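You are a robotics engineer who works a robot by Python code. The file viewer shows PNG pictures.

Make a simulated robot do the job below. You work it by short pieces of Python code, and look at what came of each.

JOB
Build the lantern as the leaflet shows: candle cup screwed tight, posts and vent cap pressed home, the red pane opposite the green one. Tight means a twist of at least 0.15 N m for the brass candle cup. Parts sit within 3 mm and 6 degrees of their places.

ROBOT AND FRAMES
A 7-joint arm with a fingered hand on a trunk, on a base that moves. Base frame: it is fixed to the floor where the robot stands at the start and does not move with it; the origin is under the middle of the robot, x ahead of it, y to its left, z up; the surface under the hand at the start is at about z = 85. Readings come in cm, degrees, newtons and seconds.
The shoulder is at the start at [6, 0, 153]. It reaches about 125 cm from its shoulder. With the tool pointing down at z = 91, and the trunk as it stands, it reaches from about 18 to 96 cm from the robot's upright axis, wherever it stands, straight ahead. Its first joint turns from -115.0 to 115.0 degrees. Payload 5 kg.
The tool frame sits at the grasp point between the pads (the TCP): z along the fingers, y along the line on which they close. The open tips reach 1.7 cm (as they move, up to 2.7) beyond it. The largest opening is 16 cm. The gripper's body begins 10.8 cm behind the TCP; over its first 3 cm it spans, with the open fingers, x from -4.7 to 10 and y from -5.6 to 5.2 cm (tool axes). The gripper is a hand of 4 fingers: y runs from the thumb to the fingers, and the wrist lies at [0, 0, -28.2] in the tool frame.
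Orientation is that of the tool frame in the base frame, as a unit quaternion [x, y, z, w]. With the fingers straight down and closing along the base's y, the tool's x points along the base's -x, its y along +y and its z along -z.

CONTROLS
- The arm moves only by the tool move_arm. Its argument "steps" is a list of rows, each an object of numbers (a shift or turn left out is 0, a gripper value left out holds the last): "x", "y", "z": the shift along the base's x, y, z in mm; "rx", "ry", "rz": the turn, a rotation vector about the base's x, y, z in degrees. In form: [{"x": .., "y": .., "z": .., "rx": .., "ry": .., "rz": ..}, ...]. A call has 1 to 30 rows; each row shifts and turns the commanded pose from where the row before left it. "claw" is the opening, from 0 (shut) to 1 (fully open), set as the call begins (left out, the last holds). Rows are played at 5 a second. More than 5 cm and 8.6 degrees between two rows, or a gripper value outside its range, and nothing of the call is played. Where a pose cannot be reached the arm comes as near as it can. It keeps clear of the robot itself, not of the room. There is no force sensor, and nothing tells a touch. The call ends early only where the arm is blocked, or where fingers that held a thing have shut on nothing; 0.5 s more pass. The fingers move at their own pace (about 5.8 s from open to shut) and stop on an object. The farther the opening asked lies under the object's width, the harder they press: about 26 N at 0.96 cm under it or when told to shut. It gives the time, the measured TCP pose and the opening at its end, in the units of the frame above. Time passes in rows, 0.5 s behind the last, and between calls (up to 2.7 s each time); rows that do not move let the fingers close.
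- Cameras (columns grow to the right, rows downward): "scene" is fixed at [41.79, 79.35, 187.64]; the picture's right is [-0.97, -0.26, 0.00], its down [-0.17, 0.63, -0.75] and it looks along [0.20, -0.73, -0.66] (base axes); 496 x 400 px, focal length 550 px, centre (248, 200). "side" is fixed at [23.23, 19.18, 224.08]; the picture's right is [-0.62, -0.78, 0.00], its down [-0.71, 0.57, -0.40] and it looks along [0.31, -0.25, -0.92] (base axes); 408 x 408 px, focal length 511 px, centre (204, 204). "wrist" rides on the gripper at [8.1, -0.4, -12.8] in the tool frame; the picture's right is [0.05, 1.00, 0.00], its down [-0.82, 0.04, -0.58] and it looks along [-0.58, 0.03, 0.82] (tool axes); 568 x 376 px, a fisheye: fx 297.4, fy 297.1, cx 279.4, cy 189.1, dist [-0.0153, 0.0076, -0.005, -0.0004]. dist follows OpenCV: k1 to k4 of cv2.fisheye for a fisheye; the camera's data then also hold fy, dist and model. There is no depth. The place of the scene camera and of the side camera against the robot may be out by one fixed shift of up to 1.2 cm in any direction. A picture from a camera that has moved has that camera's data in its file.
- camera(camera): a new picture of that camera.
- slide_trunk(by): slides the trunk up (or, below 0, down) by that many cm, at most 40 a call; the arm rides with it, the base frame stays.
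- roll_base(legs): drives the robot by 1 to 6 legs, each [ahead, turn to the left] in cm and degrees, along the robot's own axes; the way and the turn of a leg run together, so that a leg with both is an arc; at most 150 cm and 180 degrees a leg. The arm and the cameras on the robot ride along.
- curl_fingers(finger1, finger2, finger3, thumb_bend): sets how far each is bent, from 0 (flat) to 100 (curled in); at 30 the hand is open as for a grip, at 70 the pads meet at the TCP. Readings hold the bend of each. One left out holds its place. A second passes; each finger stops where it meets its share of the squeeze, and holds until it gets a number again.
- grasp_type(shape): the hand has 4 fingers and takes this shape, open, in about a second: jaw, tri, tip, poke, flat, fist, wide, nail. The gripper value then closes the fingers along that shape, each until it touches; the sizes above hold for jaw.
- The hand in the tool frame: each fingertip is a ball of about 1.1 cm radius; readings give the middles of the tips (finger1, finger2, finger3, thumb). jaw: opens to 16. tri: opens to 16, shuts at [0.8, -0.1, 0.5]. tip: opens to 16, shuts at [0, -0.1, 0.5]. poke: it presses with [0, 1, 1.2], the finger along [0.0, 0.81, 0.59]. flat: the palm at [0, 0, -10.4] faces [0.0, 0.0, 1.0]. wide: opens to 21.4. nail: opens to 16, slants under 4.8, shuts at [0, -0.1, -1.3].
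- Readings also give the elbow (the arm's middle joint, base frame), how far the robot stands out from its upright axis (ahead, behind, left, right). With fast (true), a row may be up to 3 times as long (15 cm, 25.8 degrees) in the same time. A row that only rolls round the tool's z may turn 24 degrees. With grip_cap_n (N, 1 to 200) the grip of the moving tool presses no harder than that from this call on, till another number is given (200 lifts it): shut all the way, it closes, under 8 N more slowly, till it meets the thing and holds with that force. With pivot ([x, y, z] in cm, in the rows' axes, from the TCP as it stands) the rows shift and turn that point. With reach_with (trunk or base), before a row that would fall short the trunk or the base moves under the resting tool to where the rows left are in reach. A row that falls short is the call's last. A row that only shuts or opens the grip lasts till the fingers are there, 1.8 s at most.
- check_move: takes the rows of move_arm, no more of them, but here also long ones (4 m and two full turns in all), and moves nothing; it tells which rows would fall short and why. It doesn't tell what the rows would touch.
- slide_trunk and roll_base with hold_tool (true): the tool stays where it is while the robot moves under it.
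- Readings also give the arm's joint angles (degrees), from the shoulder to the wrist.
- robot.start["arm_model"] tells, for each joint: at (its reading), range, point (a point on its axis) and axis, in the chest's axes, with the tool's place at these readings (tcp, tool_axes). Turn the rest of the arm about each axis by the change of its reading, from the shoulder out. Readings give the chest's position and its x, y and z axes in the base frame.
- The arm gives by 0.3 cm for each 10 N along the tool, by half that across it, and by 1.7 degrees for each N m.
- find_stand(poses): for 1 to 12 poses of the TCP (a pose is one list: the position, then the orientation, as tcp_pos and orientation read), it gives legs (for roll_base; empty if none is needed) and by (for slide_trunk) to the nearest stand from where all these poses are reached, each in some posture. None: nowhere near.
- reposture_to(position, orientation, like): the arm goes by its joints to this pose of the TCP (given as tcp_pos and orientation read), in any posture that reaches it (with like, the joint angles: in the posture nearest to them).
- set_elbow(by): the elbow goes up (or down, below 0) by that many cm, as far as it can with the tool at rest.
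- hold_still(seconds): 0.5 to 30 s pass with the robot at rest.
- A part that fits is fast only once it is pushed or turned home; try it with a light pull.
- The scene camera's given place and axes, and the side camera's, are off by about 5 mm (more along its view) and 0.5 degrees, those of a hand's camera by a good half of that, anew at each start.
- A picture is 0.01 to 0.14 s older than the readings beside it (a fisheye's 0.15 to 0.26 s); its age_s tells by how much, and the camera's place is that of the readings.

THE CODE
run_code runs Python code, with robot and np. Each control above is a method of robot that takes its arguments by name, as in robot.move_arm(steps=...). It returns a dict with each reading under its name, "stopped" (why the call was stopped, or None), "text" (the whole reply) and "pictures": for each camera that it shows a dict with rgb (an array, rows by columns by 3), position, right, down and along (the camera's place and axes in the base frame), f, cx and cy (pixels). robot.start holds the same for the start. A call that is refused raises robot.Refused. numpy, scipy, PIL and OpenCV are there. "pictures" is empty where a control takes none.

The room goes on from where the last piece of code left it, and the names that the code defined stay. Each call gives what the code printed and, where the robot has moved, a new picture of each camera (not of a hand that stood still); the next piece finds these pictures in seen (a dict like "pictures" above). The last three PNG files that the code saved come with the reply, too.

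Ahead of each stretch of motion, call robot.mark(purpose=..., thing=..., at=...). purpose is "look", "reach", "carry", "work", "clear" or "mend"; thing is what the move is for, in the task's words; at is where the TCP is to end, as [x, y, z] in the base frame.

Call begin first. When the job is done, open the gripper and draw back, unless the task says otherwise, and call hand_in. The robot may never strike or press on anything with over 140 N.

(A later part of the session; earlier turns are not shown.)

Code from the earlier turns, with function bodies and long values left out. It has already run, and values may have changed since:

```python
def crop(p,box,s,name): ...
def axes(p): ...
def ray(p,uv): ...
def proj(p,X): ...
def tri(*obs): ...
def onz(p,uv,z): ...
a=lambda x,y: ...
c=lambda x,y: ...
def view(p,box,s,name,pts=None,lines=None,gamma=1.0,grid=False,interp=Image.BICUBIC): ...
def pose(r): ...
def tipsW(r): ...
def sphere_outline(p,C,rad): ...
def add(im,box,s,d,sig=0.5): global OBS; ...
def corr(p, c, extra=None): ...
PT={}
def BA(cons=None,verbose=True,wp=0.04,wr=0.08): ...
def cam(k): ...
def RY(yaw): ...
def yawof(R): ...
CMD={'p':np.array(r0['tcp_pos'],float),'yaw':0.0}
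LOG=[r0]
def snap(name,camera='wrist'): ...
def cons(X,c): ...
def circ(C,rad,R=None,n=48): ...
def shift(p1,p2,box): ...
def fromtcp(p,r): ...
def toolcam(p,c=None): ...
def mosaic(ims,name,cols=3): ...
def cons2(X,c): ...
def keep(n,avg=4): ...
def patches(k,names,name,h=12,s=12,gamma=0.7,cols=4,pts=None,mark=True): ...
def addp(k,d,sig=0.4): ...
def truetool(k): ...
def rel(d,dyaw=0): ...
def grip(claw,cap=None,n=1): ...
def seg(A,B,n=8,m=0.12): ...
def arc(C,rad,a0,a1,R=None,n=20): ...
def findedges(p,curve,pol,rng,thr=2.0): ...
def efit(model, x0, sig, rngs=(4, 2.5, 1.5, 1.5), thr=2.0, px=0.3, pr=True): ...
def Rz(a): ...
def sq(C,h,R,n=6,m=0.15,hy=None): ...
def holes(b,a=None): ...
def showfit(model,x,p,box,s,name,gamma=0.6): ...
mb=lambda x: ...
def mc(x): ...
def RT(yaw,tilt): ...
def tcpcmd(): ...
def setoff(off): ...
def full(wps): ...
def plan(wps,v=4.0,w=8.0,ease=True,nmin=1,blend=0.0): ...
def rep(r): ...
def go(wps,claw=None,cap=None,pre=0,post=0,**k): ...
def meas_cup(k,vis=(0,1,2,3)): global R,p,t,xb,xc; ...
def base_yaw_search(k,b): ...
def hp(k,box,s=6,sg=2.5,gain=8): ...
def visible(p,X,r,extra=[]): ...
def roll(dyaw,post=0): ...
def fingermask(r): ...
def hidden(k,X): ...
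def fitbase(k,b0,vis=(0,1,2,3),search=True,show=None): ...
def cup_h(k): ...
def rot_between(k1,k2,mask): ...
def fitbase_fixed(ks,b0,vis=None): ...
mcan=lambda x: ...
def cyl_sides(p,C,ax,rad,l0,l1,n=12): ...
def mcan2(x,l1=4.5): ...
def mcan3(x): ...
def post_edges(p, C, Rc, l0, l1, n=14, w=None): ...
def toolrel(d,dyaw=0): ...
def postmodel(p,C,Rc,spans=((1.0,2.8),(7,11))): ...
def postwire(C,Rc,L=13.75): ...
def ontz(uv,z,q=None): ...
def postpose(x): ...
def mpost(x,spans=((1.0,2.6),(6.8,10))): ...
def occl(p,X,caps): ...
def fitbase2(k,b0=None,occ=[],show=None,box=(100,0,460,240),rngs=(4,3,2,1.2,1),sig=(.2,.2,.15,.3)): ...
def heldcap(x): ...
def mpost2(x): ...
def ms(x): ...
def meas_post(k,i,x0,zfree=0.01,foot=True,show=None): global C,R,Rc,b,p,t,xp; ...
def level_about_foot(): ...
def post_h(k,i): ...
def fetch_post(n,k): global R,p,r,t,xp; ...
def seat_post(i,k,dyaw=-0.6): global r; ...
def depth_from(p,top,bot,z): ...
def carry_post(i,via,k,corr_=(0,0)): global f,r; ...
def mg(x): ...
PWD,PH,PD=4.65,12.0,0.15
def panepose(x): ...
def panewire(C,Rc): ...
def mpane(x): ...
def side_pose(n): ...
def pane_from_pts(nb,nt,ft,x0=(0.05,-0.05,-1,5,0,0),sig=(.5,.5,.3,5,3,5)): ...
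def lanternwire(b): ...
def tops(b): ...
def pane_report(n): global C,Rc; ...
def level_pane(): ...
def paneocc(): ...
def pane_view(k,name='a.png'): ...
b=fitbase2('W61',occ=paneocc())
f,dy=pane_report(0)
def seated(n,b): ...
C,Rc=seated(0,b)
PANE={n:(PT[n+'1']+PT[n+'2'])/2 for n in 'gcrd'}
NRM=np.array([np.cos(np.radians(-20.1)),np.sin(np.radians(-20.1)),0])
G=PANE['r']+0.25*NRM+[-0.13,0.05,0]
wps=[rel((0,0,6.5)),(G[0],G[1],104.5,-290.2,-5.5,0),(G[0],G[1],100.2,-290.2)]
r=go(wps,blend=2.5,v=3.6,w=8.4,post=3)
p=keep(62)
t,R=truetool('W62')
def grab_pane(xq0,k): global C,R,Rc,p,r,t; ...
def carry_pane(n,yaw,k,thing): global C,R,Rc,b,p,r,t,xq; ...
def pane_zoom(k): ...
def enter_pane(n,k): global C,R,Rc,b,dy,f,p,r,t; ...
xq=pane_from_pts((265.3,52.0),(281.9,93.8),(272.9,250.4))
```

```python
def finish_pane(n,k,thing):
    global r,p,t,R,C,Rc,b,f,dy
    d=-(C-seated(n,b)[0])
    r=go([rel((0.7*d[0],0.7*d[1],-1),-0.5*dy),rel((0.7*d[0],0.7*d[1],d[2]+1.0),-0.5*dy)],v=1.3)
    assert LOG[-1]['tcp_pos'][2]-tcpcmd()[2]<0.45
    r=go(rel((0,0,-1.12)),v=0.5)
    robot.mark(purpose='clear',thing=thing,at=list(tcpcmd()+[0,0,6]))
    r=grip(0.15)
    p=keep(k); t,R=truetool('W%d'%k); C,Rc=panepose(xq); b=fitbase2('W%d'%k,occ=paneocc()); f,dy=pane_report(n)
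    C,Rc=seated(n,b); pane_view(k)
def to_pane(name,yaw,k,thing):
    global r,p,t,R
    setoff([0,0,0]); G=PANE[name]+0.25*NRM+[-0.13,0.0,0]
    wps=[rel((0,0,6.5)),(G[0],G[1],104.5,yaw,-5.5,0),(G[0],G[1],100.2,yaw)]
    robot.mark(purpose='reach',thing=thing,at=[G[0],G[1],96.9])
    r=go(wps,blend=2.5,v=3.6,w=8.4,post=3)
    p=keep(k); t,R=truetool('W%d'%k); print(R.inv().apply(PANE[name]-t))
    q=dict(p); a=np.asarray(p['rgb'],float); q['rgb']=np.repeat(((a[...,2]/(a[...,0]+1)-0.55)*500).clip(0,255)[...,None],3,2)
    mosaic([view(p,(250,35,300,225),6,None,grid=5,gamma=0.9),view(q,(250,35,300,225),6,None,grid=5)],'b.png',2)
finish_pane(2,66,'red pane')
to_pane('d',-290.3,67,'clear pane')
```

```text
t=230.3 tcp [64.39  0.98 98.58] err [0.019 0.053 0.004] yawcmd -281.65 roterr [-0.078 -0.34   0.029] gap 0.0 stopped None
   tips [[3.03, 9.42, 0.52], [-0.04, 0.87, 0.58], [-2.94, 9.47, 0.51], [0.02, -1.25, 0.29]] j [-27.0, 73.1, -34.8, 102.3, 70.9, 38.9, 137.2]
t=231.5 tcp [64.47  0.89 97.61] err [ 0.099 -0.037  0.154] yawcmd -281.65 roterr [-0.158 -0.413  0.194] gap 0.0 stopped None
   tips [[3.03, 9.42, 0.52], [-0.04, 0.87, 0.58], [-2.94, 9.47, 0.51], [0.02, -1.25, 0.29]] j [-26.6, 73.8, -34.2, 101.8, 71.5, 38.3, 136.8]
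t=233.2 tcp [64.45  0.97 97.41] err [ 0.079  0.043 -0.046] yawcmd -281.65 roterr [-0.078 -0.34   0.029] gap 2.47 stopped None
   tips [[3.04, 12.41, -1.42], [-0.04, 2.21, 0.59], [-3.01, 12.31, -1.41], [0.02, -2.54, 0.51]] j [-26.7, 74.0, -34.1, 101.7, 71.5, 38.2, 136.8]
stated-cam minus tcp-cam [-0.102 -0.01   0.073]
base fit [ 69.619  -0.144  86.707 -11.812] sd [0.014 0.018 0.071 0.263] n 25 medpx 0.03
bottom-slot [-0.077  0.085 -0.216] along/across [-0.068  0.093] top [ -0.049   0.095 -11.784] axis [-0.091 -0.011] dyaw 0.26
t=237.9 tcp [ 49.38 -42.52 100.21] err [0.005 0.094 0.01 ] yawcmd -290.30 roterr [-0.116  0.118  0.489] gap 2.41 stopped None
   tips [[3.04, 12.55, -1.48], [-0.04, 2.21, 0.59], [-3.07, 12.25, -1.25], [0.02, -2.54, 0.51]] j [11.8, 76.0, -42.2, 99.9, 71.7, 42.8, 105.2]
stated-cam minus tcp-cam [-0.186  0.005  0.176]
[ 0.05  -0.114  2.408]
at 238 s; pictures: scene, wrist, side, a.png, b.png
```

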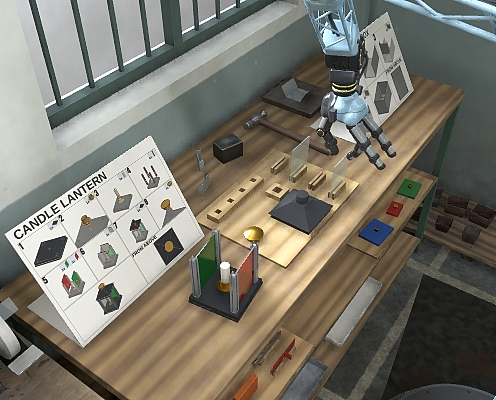

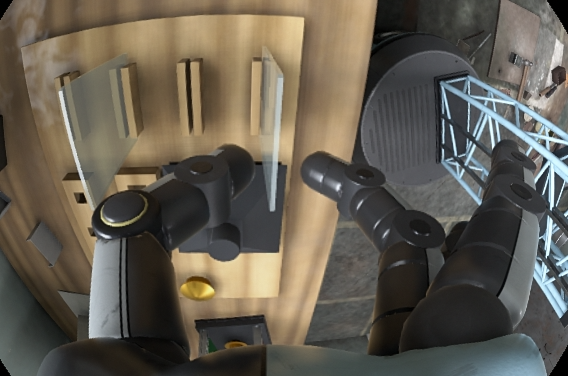

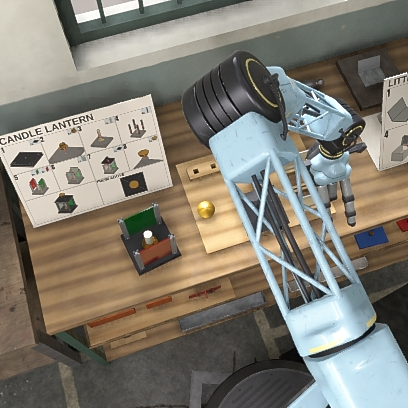

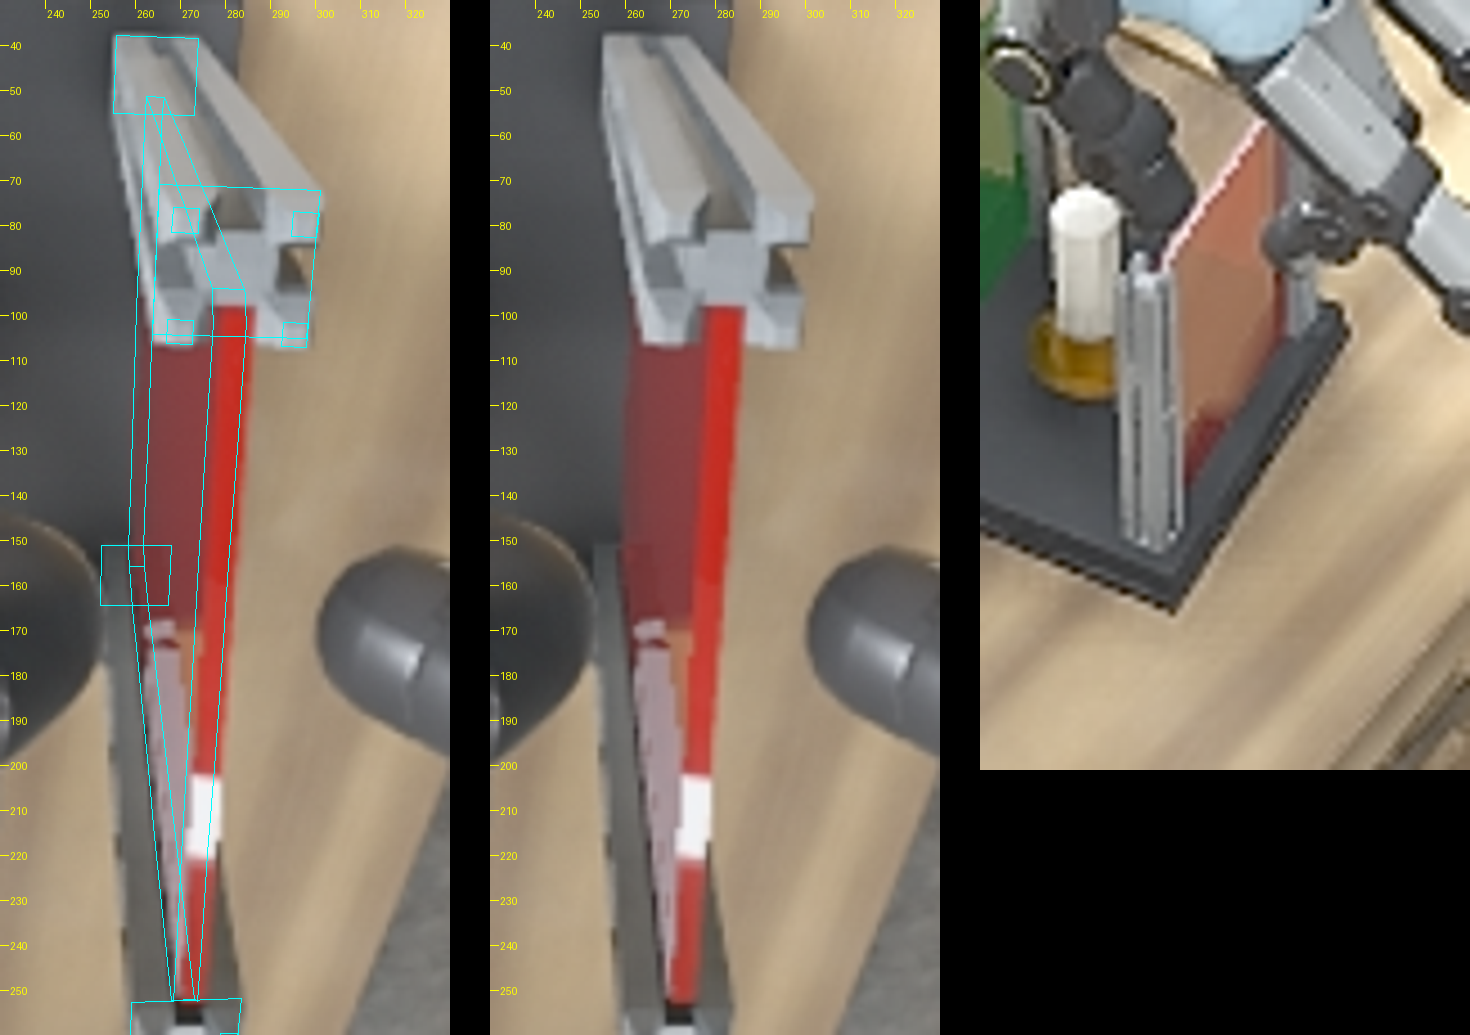

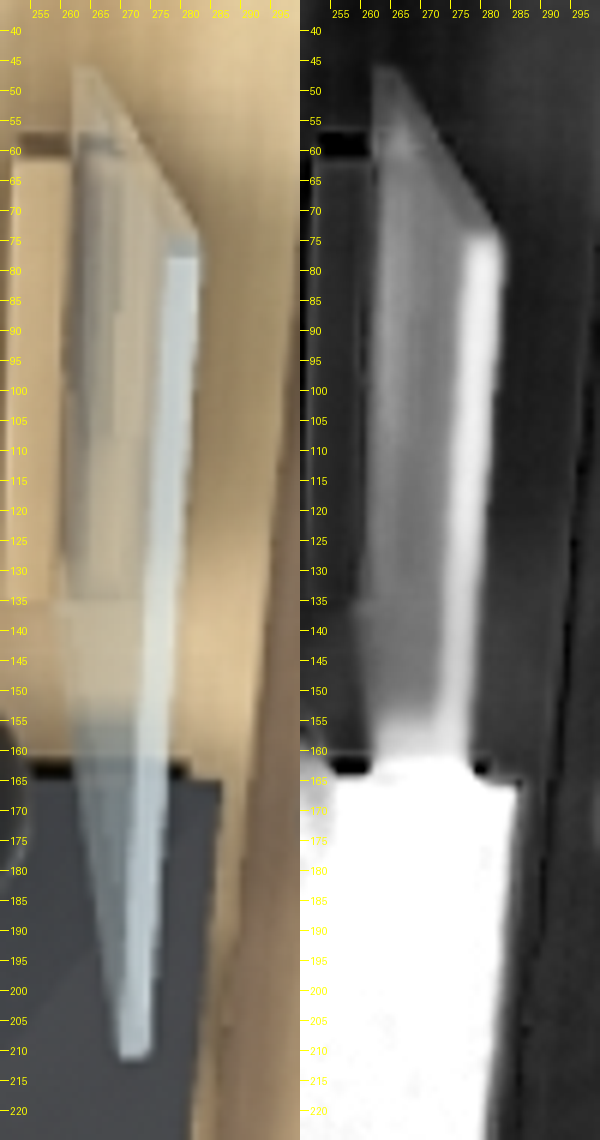

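```python
xq=pane_from_pts((264.0,46.0),(280.5,74.2),(272.4,211.5),x0=(0,0,2.3,6.5,0,0))
grab_pane(xq,68)
carry_pane(3,-191.7,69,'clear pane')
```

```text
pane [ 0.037 -0.166  2.419  7.352 -0.008  0.263] sd [0.022 0.013 0.047 0.155 0.155 0.164]
move [ 0.021 -0.051 -3.413] dyaw -0.24883151120528169 lean [ 0.098 -1.795]
t=239.1 tcp [ 49.46 -42.75  96.67] err [ 0.064 -0.086 -0.117] yawcmd -290.47 roterr [-0.142  0.127  0.091] gap 2.41 stopped None
   tips [[3.04, 12.55, -1.48], [-0.04, 2.21, 0.59], [-3.07, 12.25, -1.25], [0.02, -2.54, 0.51]] j [13.1, 79.0, -40.3, 97.2, 72.9, 41.3, 105.7]
t=240.6 tcp [ 49.48 -42.72  96.7 ] err [ 0.084 -0.056 -0.087] yawcmd -290.47 roterr [-0.142  0.127  0.091] gap 0.02 stopped None
   tips [[3.03, 11.8, -0.92], [0.01, 0.96, 0.52], [-3.02, 11.72, -0.81], [-0.03, -1.19, 0.4]] j [13.1, 79.0, -40.3, 97.2, 73.0, 41.2, 105.6]
stated-cam minus tcp-cam [-0.186  0.058 -0.008]
t=246.6 tcp [ 68.46  -5.26 110.87] err [ 0.095 -0.086 -0.105] yawcmd -191.70 roterr [ 0.306  0.013 -0.034] gap 0.02 stopped None
   tips [[2.99, 10.24, 0.32], [0.01, 0.89, 0.61], [-2.96, 9.3, 0.5], [-0.03, -1.19, 0.4]] j [-21.7, 58.4, -32.1, 106.0, 47.0, 30.2, 61.7]
stated-cam minus tcp-cam [ 0.092 -0.087  0.101]
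base fit [ 69.615   0.047  86.725 -11.356] sd [0.018 0.014 0.063 0.236] n 42 medpx 0.12
at 247 s; pictures: scene, wrist, side, a.png
```

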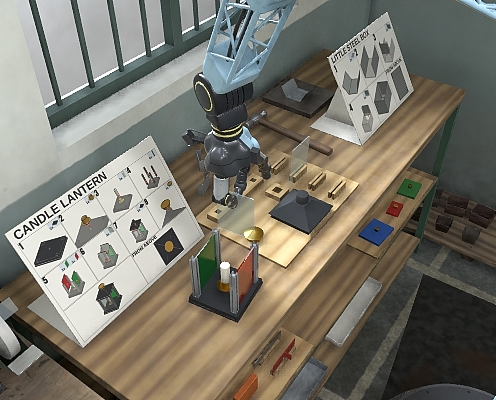

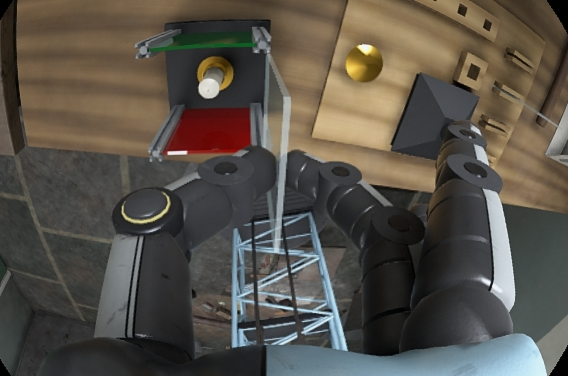

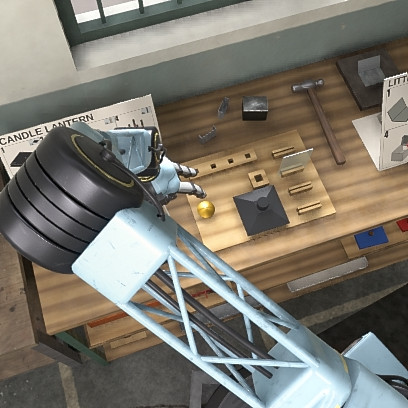

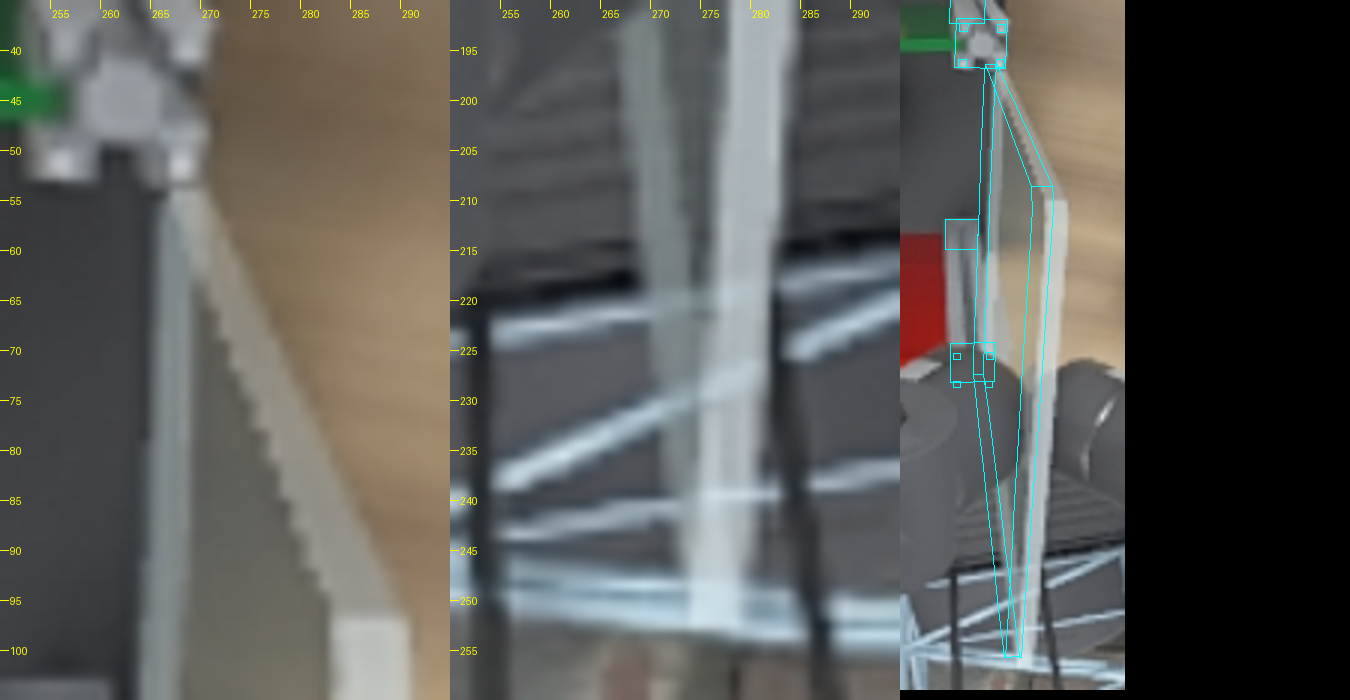

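```python
def align_pane(n,k):
    global r,p,t,R,C,Rc,b,f,dy
    f,dy=pane_report(n); tl=level_pane(); print(tl)
    r=go(rel((-f[0],-f[1],12.85-f[2]),-0.6*dy)+tl,v=0.35,post=2)
    p=keep(k); t,R=truetool('W%d'%k); C,Rc=panepose(xq); b=fitbase2('W%d'%k,occ=paneocc()); f,dy=pane_report(n); pane_zoom(k)
xq=pane_from_pts((268.5,53.5),(287.0,96.6),(276.6,253.0))
align_pane(3,70)
```

```text
pane [-0.092  0.137 -1.207  6.034  0.033 -0.077] sd [0.018 0.011 0.034 0.132 0.127 0.138]
bottom-slot [-0.257 -0.375 13.355] along/across [-0.176  0.419] top [ -0.172   0.429 -25.355] axis [-0.016 -0.047] dyaw -0.36
[np.float64(-6.347263883972822), np.float64(0.015699743543182525)]
t=248.1 tcp [ 68.64  -4.8  110.45] err [ 0.02  -0.01  -0.019] yawcmd -191.48 roterr [ 0.353 -0.07   0.221] gap 0.02 stopped None
   tips [[2.99, 10.24, 0.32], [0.01, 0.89, 0.61], [-2.96, 9.3, 0.5], [-0.03, -1.19, 0.4]] j [-21.8, 58.9, -31.9, 105.5, 46.9, 30.1, 61.8]
stated-cam minus tcp-cam [ 0.204 -0.116  0.118]
base fit [ 69.582  -0.022  86.712 -11.546] sd [0.018 0.013 0.061 0.216] n 43 medpx 0.11
bottom-slot [-0.026  0.152 12.953] along/across [-0.056 -0.144] top [ -0.064  -0.132 -24.953] axis [ 0.037 -0.057] dyaw 0.29
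at 248 s; pictures: scene, wrist, side, a.png
```

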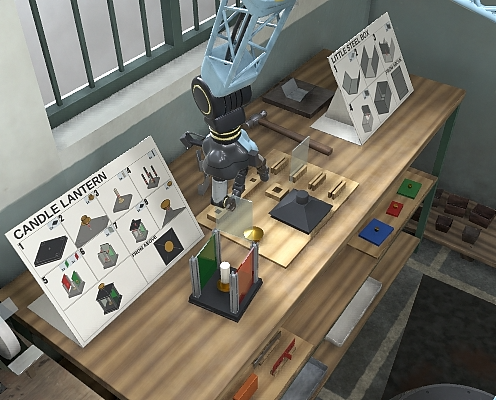

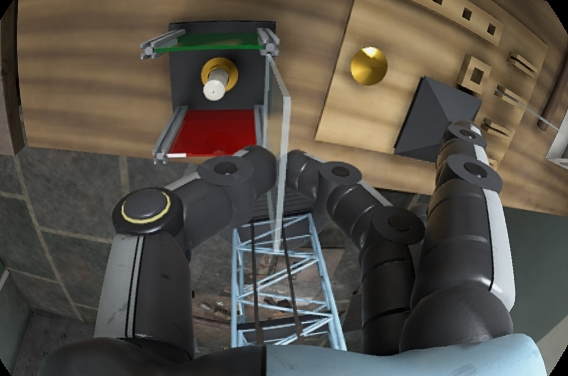

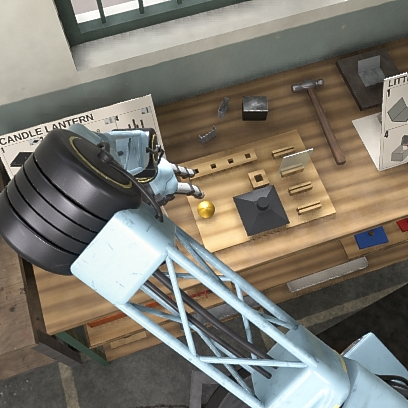

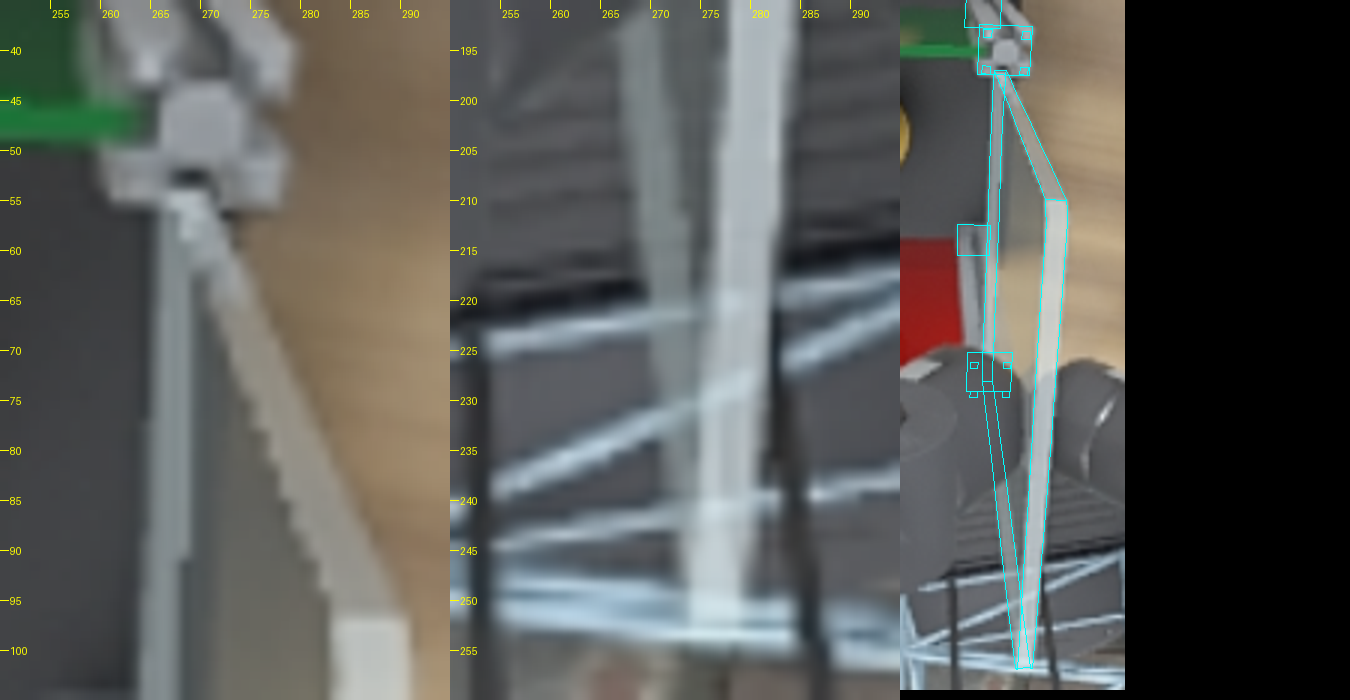

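```python
def enter_pane(n,k):
    global r,p,t,R,C,Rc,b,f,dy
    f,dy=pane_report(n); tl=level_pane(); gx,gy=0.9,0.6
    r=go([rel((-gx*f[0],-gy*f[1],min(12.9-f[2],-0.1)),-0.5*dy)+tl,rel((-gx*f[0],-gy*f[1],11.2-f[2]),-0.5*dy)],v=0.35,post=2)
    p=keep(k); t,R=truetool('W%d'%k); C,Rc=panepose(xq); b=fitbase2('W%d'%k,occ=paneocc()); f,dy=pane_report(n); pane_view(k)
enter_pane(3,71)
```

```text
bottom-slot [-0.026  0.152 12.953] along/across [-0.056 -0.144] top [ -0.064  -0.132 -24.953] axis [ 0.037 -0.057] dyaw 0.29
t=250.2 tcp [ 68.78  -4.97 108.85] err [ 0.127 -0.098  0.134] yawcmd -191.63 roterr [ 0.401 -0.117  0.37 ] gap 0.02 stopped None
   tips [[2.99, 10.24, 0.32], [0.01, 0.89, 0.61], [-2.96, 9.3, 0.5], [-0.03, -1.19, 0.4]] j [-20.9, 60.4, -30.6, 104.8, 47.7, 28.9, 61.3]
stated-cam minus tcp-cam [ 0.004  0.034 -0.152]
base fit [ 69.659  -0.075  86.952 -11.426] sd [0.019 0.014 0.063 0.227] n 39 medpx 0.12
bottom-slot [ 0.029  0.032 11.113] along/across [ 0.022 -0.037] top [  0.013  -0.026 -23.113] axis [ 0.042 -0.053] dyaw 0.19
at 250 s; pictures: scene, wrist, side, a.png
```

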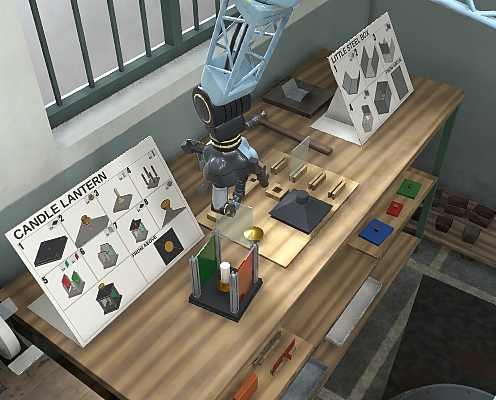

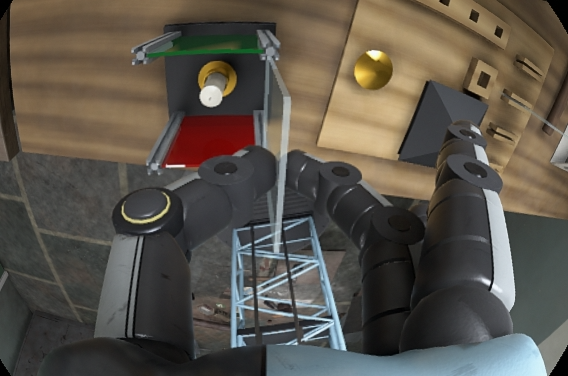

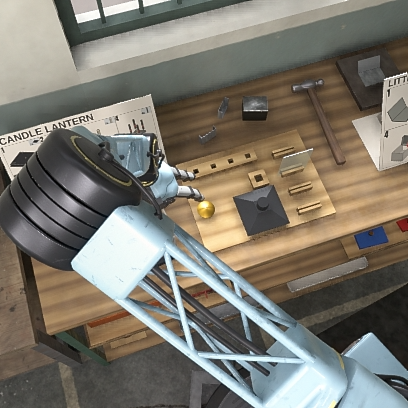

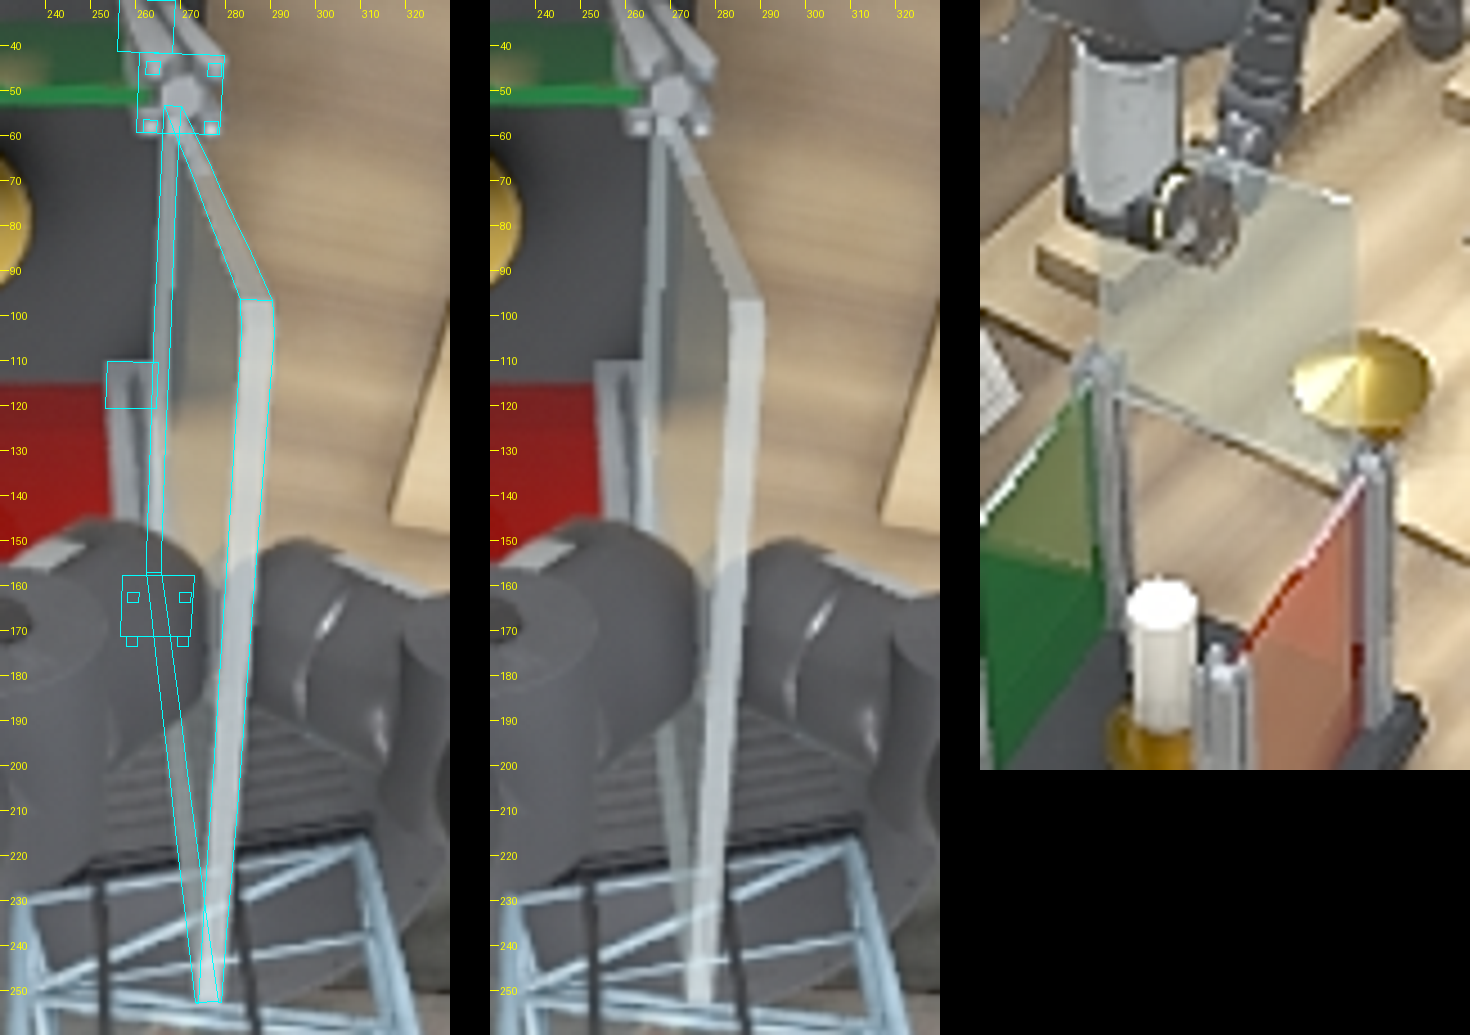

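```python
finish_pane(3,72,'clear pane')
to_pane('c',-110.3,73,'clear pane')
```

```text
t=252.7 tcp [68.64 -4.98 98.59] err [-0.    -0.092 -0.013] yawcmd -191.72 roterr [ 0.29  -0.017 -0.009] gap 0.02 stopped None
   tips [[2.99, 10.24, 0.32], [0.01, 0.89, 0.61], [-2.96, 9.3, 0.5], [-0.03, -1.19, 0.4]] j [-17.6, 69.6, -25.8, 99.6, 52.8, 23.8, 58.7]
t=254.0 tcp [68.71 -4.97 97.58] err [ 0.07  -0.082  0.097] yawcmd -191.72 roterr [ 0.29  -0.017 -0.009] gap 0.02 stopped None
   tips [[2.99, 10.24, 0.32], [0.01, 0.89, 0.61], [-2.96, 9.3, 0.5], [-0.03, -1.19, 0.4]] j [-17.3, 70.7, -25.4, 98.7, 53.0, 23.4, 58.8]
t=255.7 tcp [68.72 -4.94 97.6 ] err [ 0.08  -0.052  0.117] yawcmd -191.72 roterr [ 0.29  -0.017 -0.009] gap 2.4 stopped None
   tips [[2.97, 12.12, -1.05], [0.04, 2.2, 0.67], [-2.91, 12.42, -1.41], [0.0, -2.46, 0.34]] j [-17.3, 70.8, -25.4, 98.7, 53.0, 23.4, 58.8]
stated-cam minus tcp-cam [ 0.14  -0.022  0.033]
base fit [ 69.547  -0.129  86.881 -11.718] sd [0.017 0.013 0.038 0.172] n 30 medpx 0.11
bottom-slot [ 0.094  0.064 -0.068] along/across [ 0.079 -0.082] top [  0.08   -0.111 -11.931] axis [-0.003  0.137] dyaw 0.01
t=260.6 tcp [ 61.56 -47.29 100.06] err [-0.054 -0.236 -0.14 ] yawcmd -110.30 roterr [0.095 0.132 0.164] gap 2.4 stopped None
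   tips [[2.98, 12.41, -1.46], [0.04, 2.2, 0.67], [-2.9, 12.4, -1.52], [0.0, -2.46, 0.34]] j [40.2, 67.6, -1.0, 87.9, 8.3, 19.9, -28.1]
stated-cam minus tcp-cam [0.114 0.056 0.034]
[ 0.276 -0.37   2.229]
at 261 s; pictures: scene, wrist, side, a.png, b.png
```

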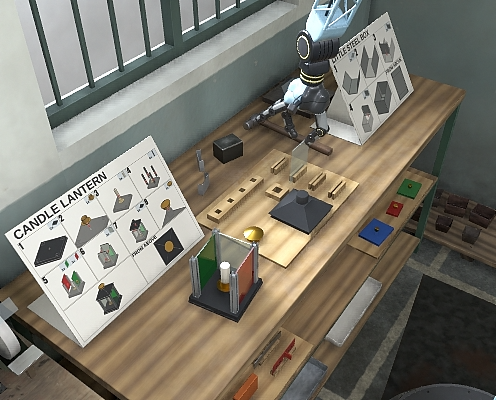

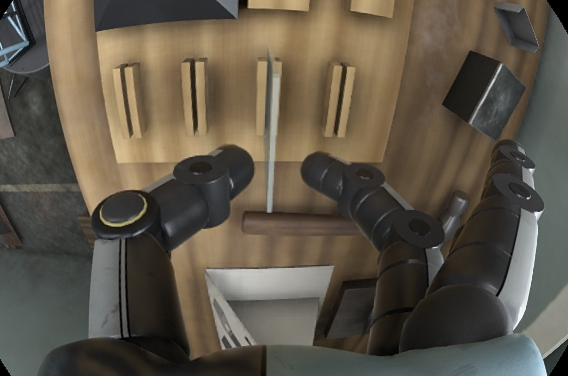

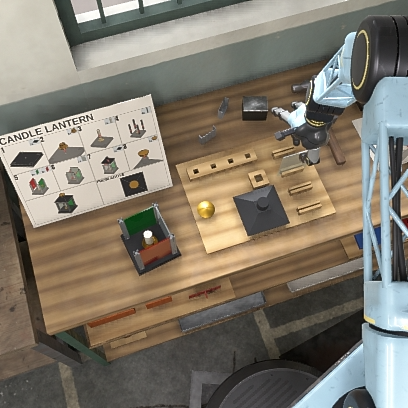

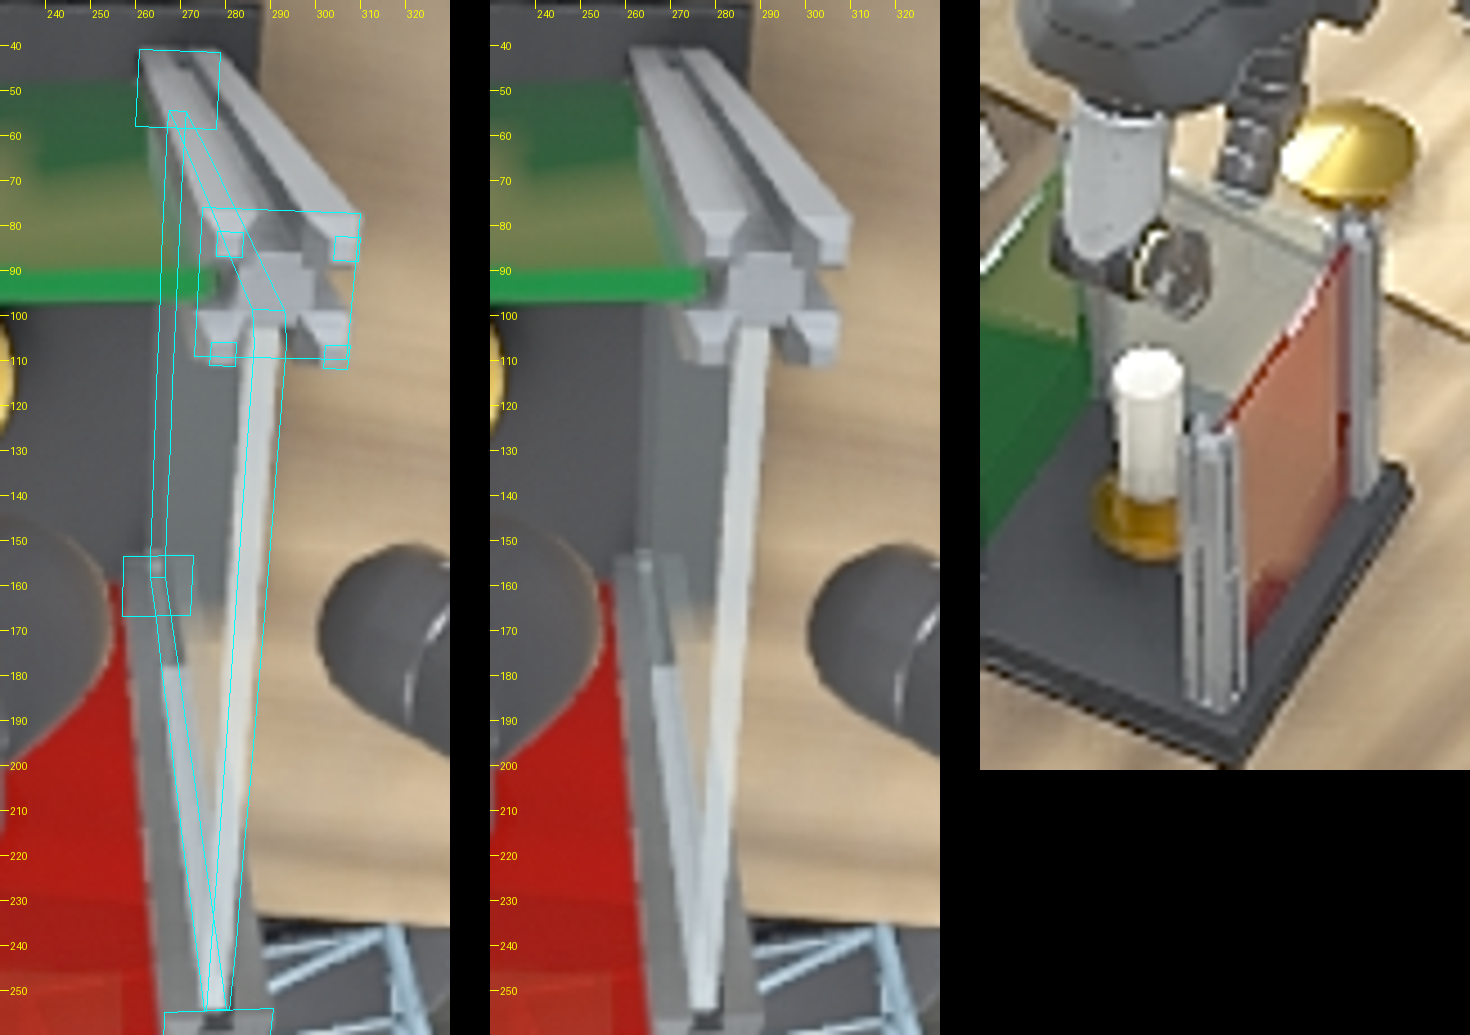

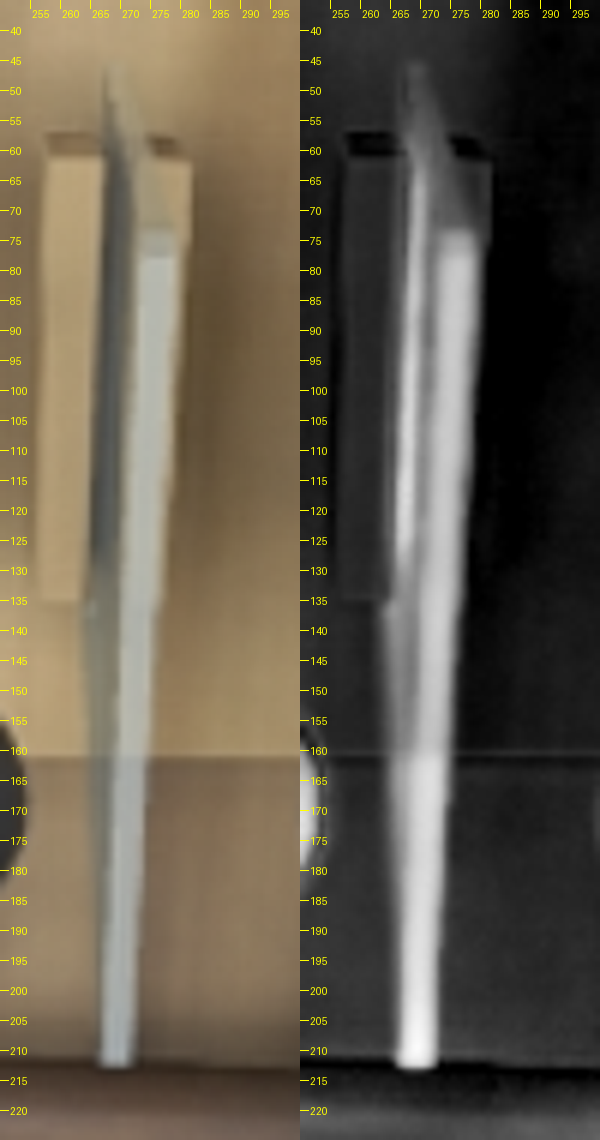

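```python
xq=pane_from_pts((269.3,45.4),(276.4,73.3),(269.4,213.0),x0=(0,0,2.3,4,0,0))
grab_pane(xq,74)
carry_pane(1,-11.6,75,'clear pane')
```

```text
pane [ 0.141 -0.379  2.124  3.898 -0.005  0.025] sd [0.021 0.013 0.046 0.152 0.153 0.16 ]
move [ 0.224  0.061 -3.14 ] dyaw -0.020050686413213725 lean [0.072 1.463]
t=262.6 tcp [ 62.11 -46.89  97.11] err [0.272 0.103 0.05 ] yawcmd -110.31 roterr [-0.065  0.161  0.17 ] gap 2.4 stopped None
   tips [[2.98, 12.41, -1.46], [0.04, 2.2, 0.67], [-2.9, 12.4, -1.52], [0.0, -2.46, 0.34]] j [39.9, 70.7, -1.0, 85.6, 8.3, 19.0, -27.8]
t=264.9 tcp [ 61.94 -46.84  97.14] err [0.102 0.153 0.08 ] yawcmd -110.31 roterr [0.095 0.132 0.178] gap 0.0 stopped None
   tips [[2.97, 10.42, 0.12], [0.0, 0.72, 0.56], [-2.97, 10.42, -0.02], [-0.05, -1.42, 0.35]] j [39.9, 70.7, -0.9, 85.6, 8.3, 19.0, -27.8]
stated-cam minus tcp-cam [ 0.224 -0.014  0.004]
t=272.0 tcp [ 70.73   4.75 110.75] err [ 0.195 -0.224 -0.225] yawcmd -11.60 roterr [ 0.023 -0.168 -0.024] gap 0.0 stopped None
   tips [[3.02, 9.83, 0.39], [0.0, 0.72, 0.56], [-2.98, 9.44, 0.36], [-0.05, -1.42, 0.35]] j [12.2, 54.6, 16.7, 104.7, -19.2, 21.9, -63.0]
stated-cam minus tcp-cam [-0.158  0.326  0.005]
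base fit [ 69.563  -0.436  86.712 -11.629] sd [0.021 0.018 0.127 0.3  ] n 24 medpx 0.11
at 272 s; pictures: scene, wrist, side, a.png
```

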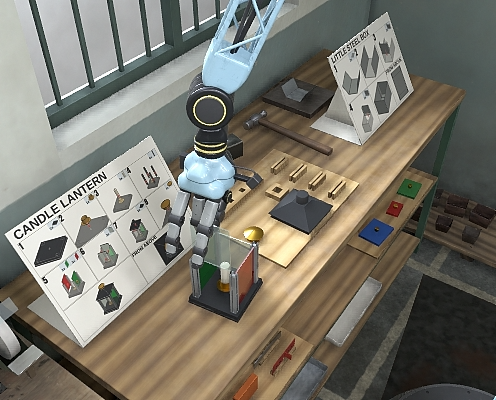

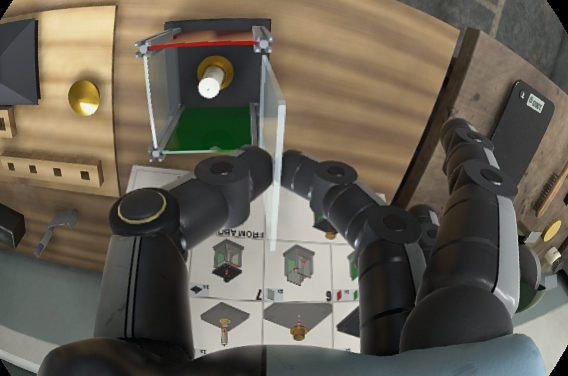

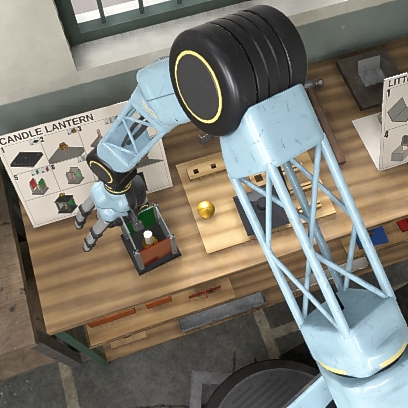

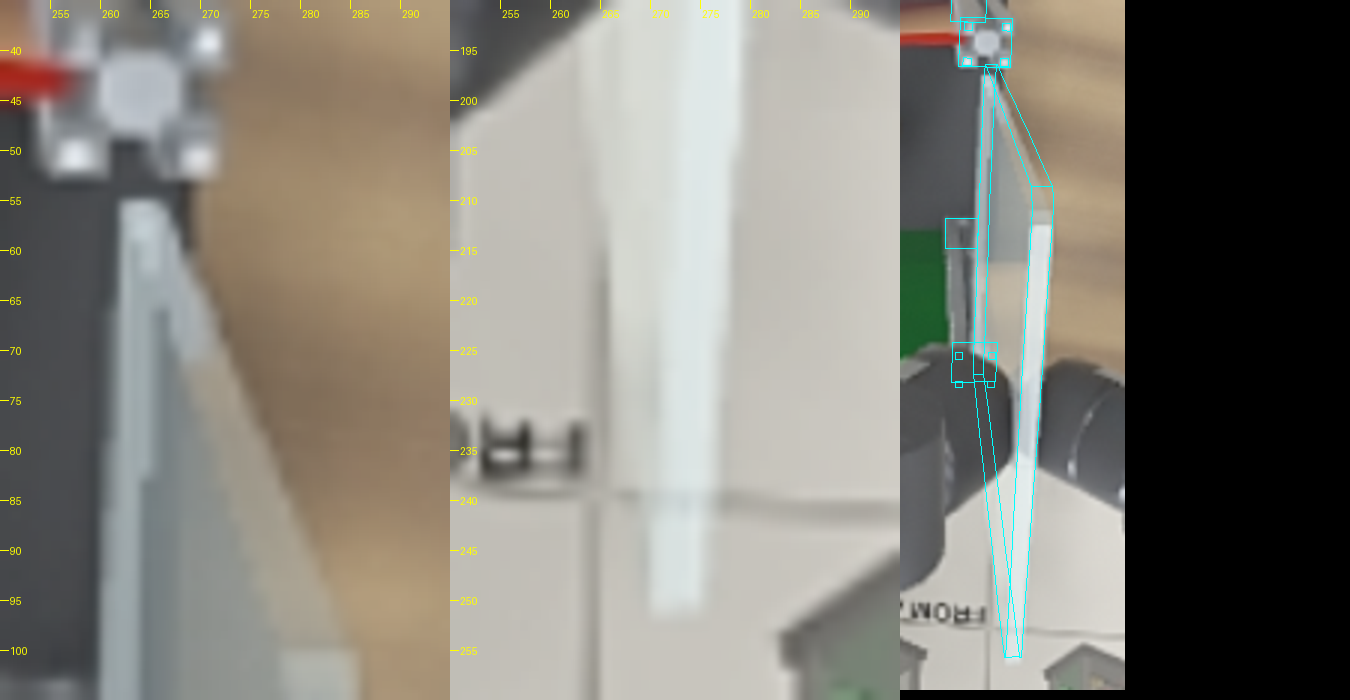

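```python
xq=pane_from_pts((264.2,55.0),(282.0,99.8),(272.5,251.5)); pane_report(1)
def tops_view(b,name='a.png'):
    ims=[]; out={}
    for n,X in tops(b).items():
        u=np.round(proj(p,X)); bx=(u[0]-15,u[1]-15,u[0]+15,u[1]+15); out[n]=np.array(bx[:2])
        ims.append(view(p,bx,12,None,gamma=0.8,lines=postwire(X,RY(b[3]))[8:-2],pts=[X-[0,0,.363]]))
    mosaic(ims,name,4); return out
TV=tops_view(b)
view(p,(185,235,360,350),8,'b.png',gamma=1.0).rotate(180).save('b.png')
```

```text
pane [-0.339 -0.075 -0.899  6.77   0.364  0.191] sd [0.019 0.011 0.036 0.134 0.129 0.141]
bottom-slot [ 0.396 -0.078 12.925] along/across [-0.404  0.003] top [ -0.441   0.111 -24.924] axis [ 0.177 -0.518] dyaw -0.21
at 272 s; pictures: a.png, b.png
```

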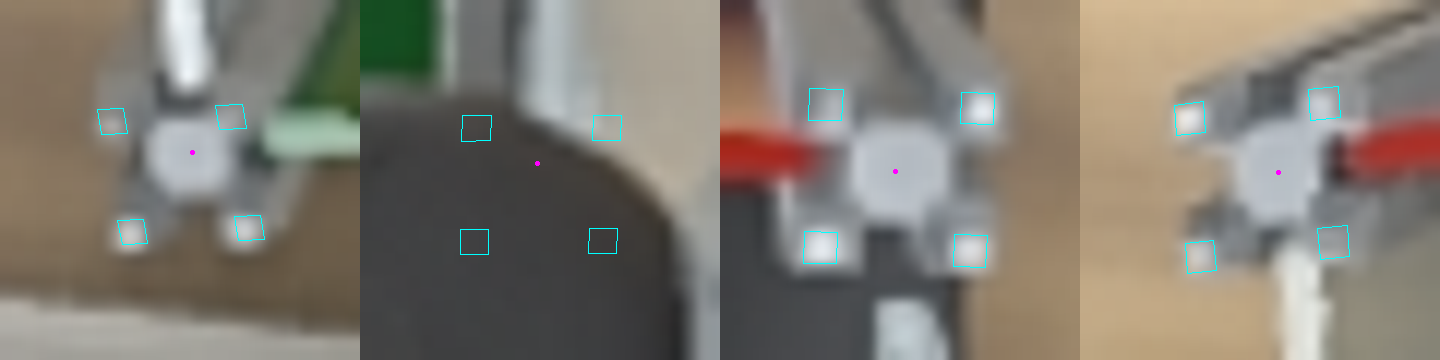

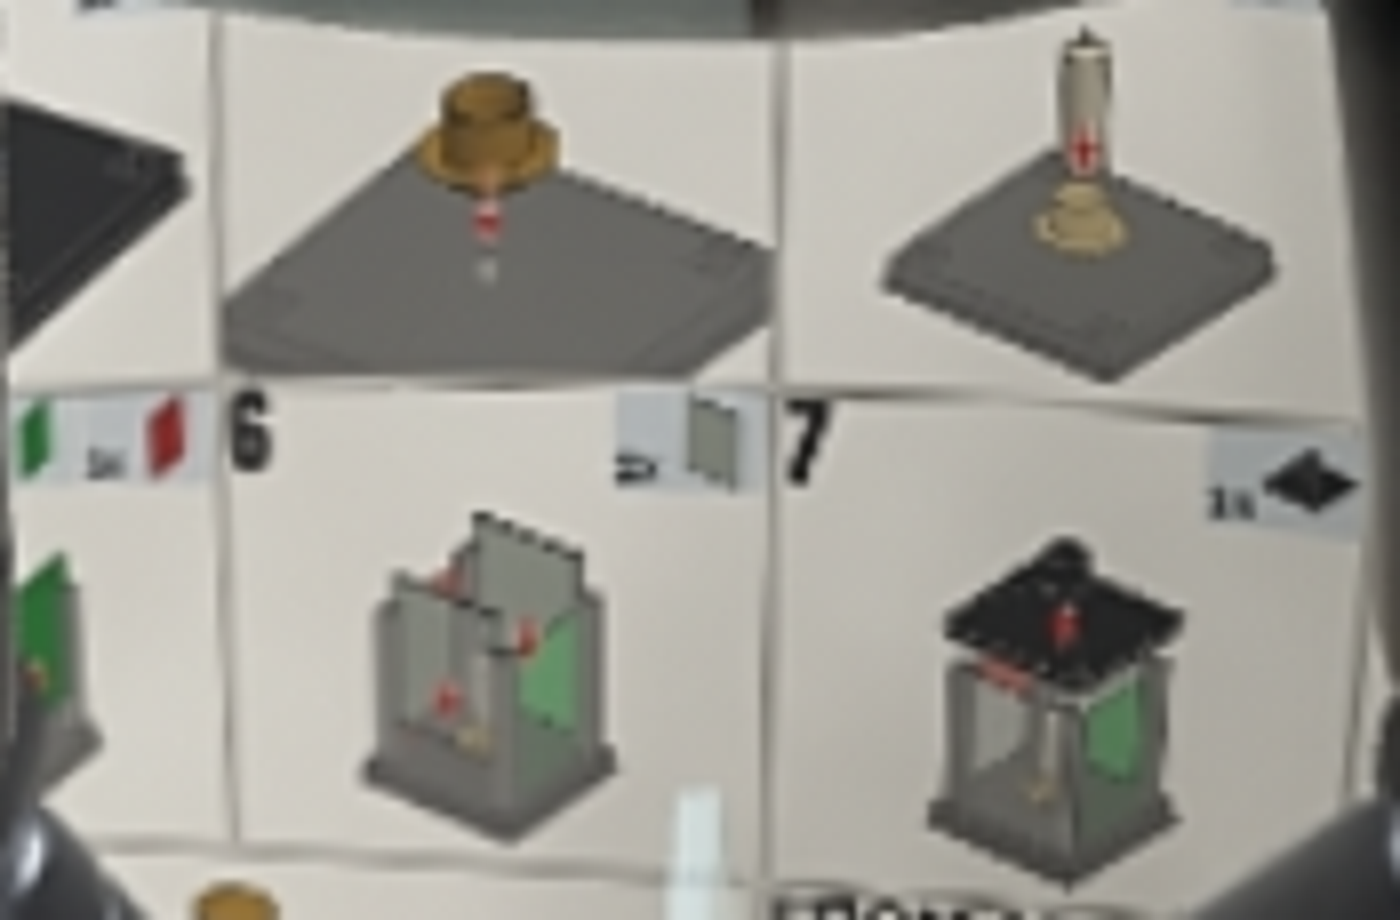

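```python
import inspect
robot.mark(purpose='carry',thing='clear pane',at=list(tcpcmd()+[-0.4,0.08,-12.9]))
align_pane(1,76)
```

```text
bottom-slot [ 0.396 -0.078 12.925] along/across [-0.404  0.003] top [ -0.441   0.111 -24.924] axis [ 0.177 -0.518] dyaw -0.21
[np.float64(-6.81828562821239), np.float64(-0.1774963705698259)]
t=273.3 tcp [ 70.22   4.79 110.72] err [ 0.136 -0.17  -0.181] yawcmd -11.47 roterr [-0.095  0.269  0.453] gap 0.0 stopped None
   tips [[3.02, 9.83, 0.39], [0.0, 0.72, 0.56], [-2.98, 9.44, 0.36], [-0.05, -1.42, 0.35]] j [12.9, 54.5, 17.3, 105.3, -19.3, 21.7, -63.7]
stated-cam minus tcp-cam [-0.157  0.121 -0.017]
base fit [ 69.604  -0.093  86.69  -11.627] sd [0.022 0.015 0.123 0.3  ] n 24 medpx 0.01
bottom-slot [-0.19  -0.273 12.912] along/across [ 0.132 -0.305] top [  0.041  -0.278 -24.912] axis [ 0.437 -0.129] dyaw 0.40
at 273 s; pictures: scene, wrist, side, a.png
```

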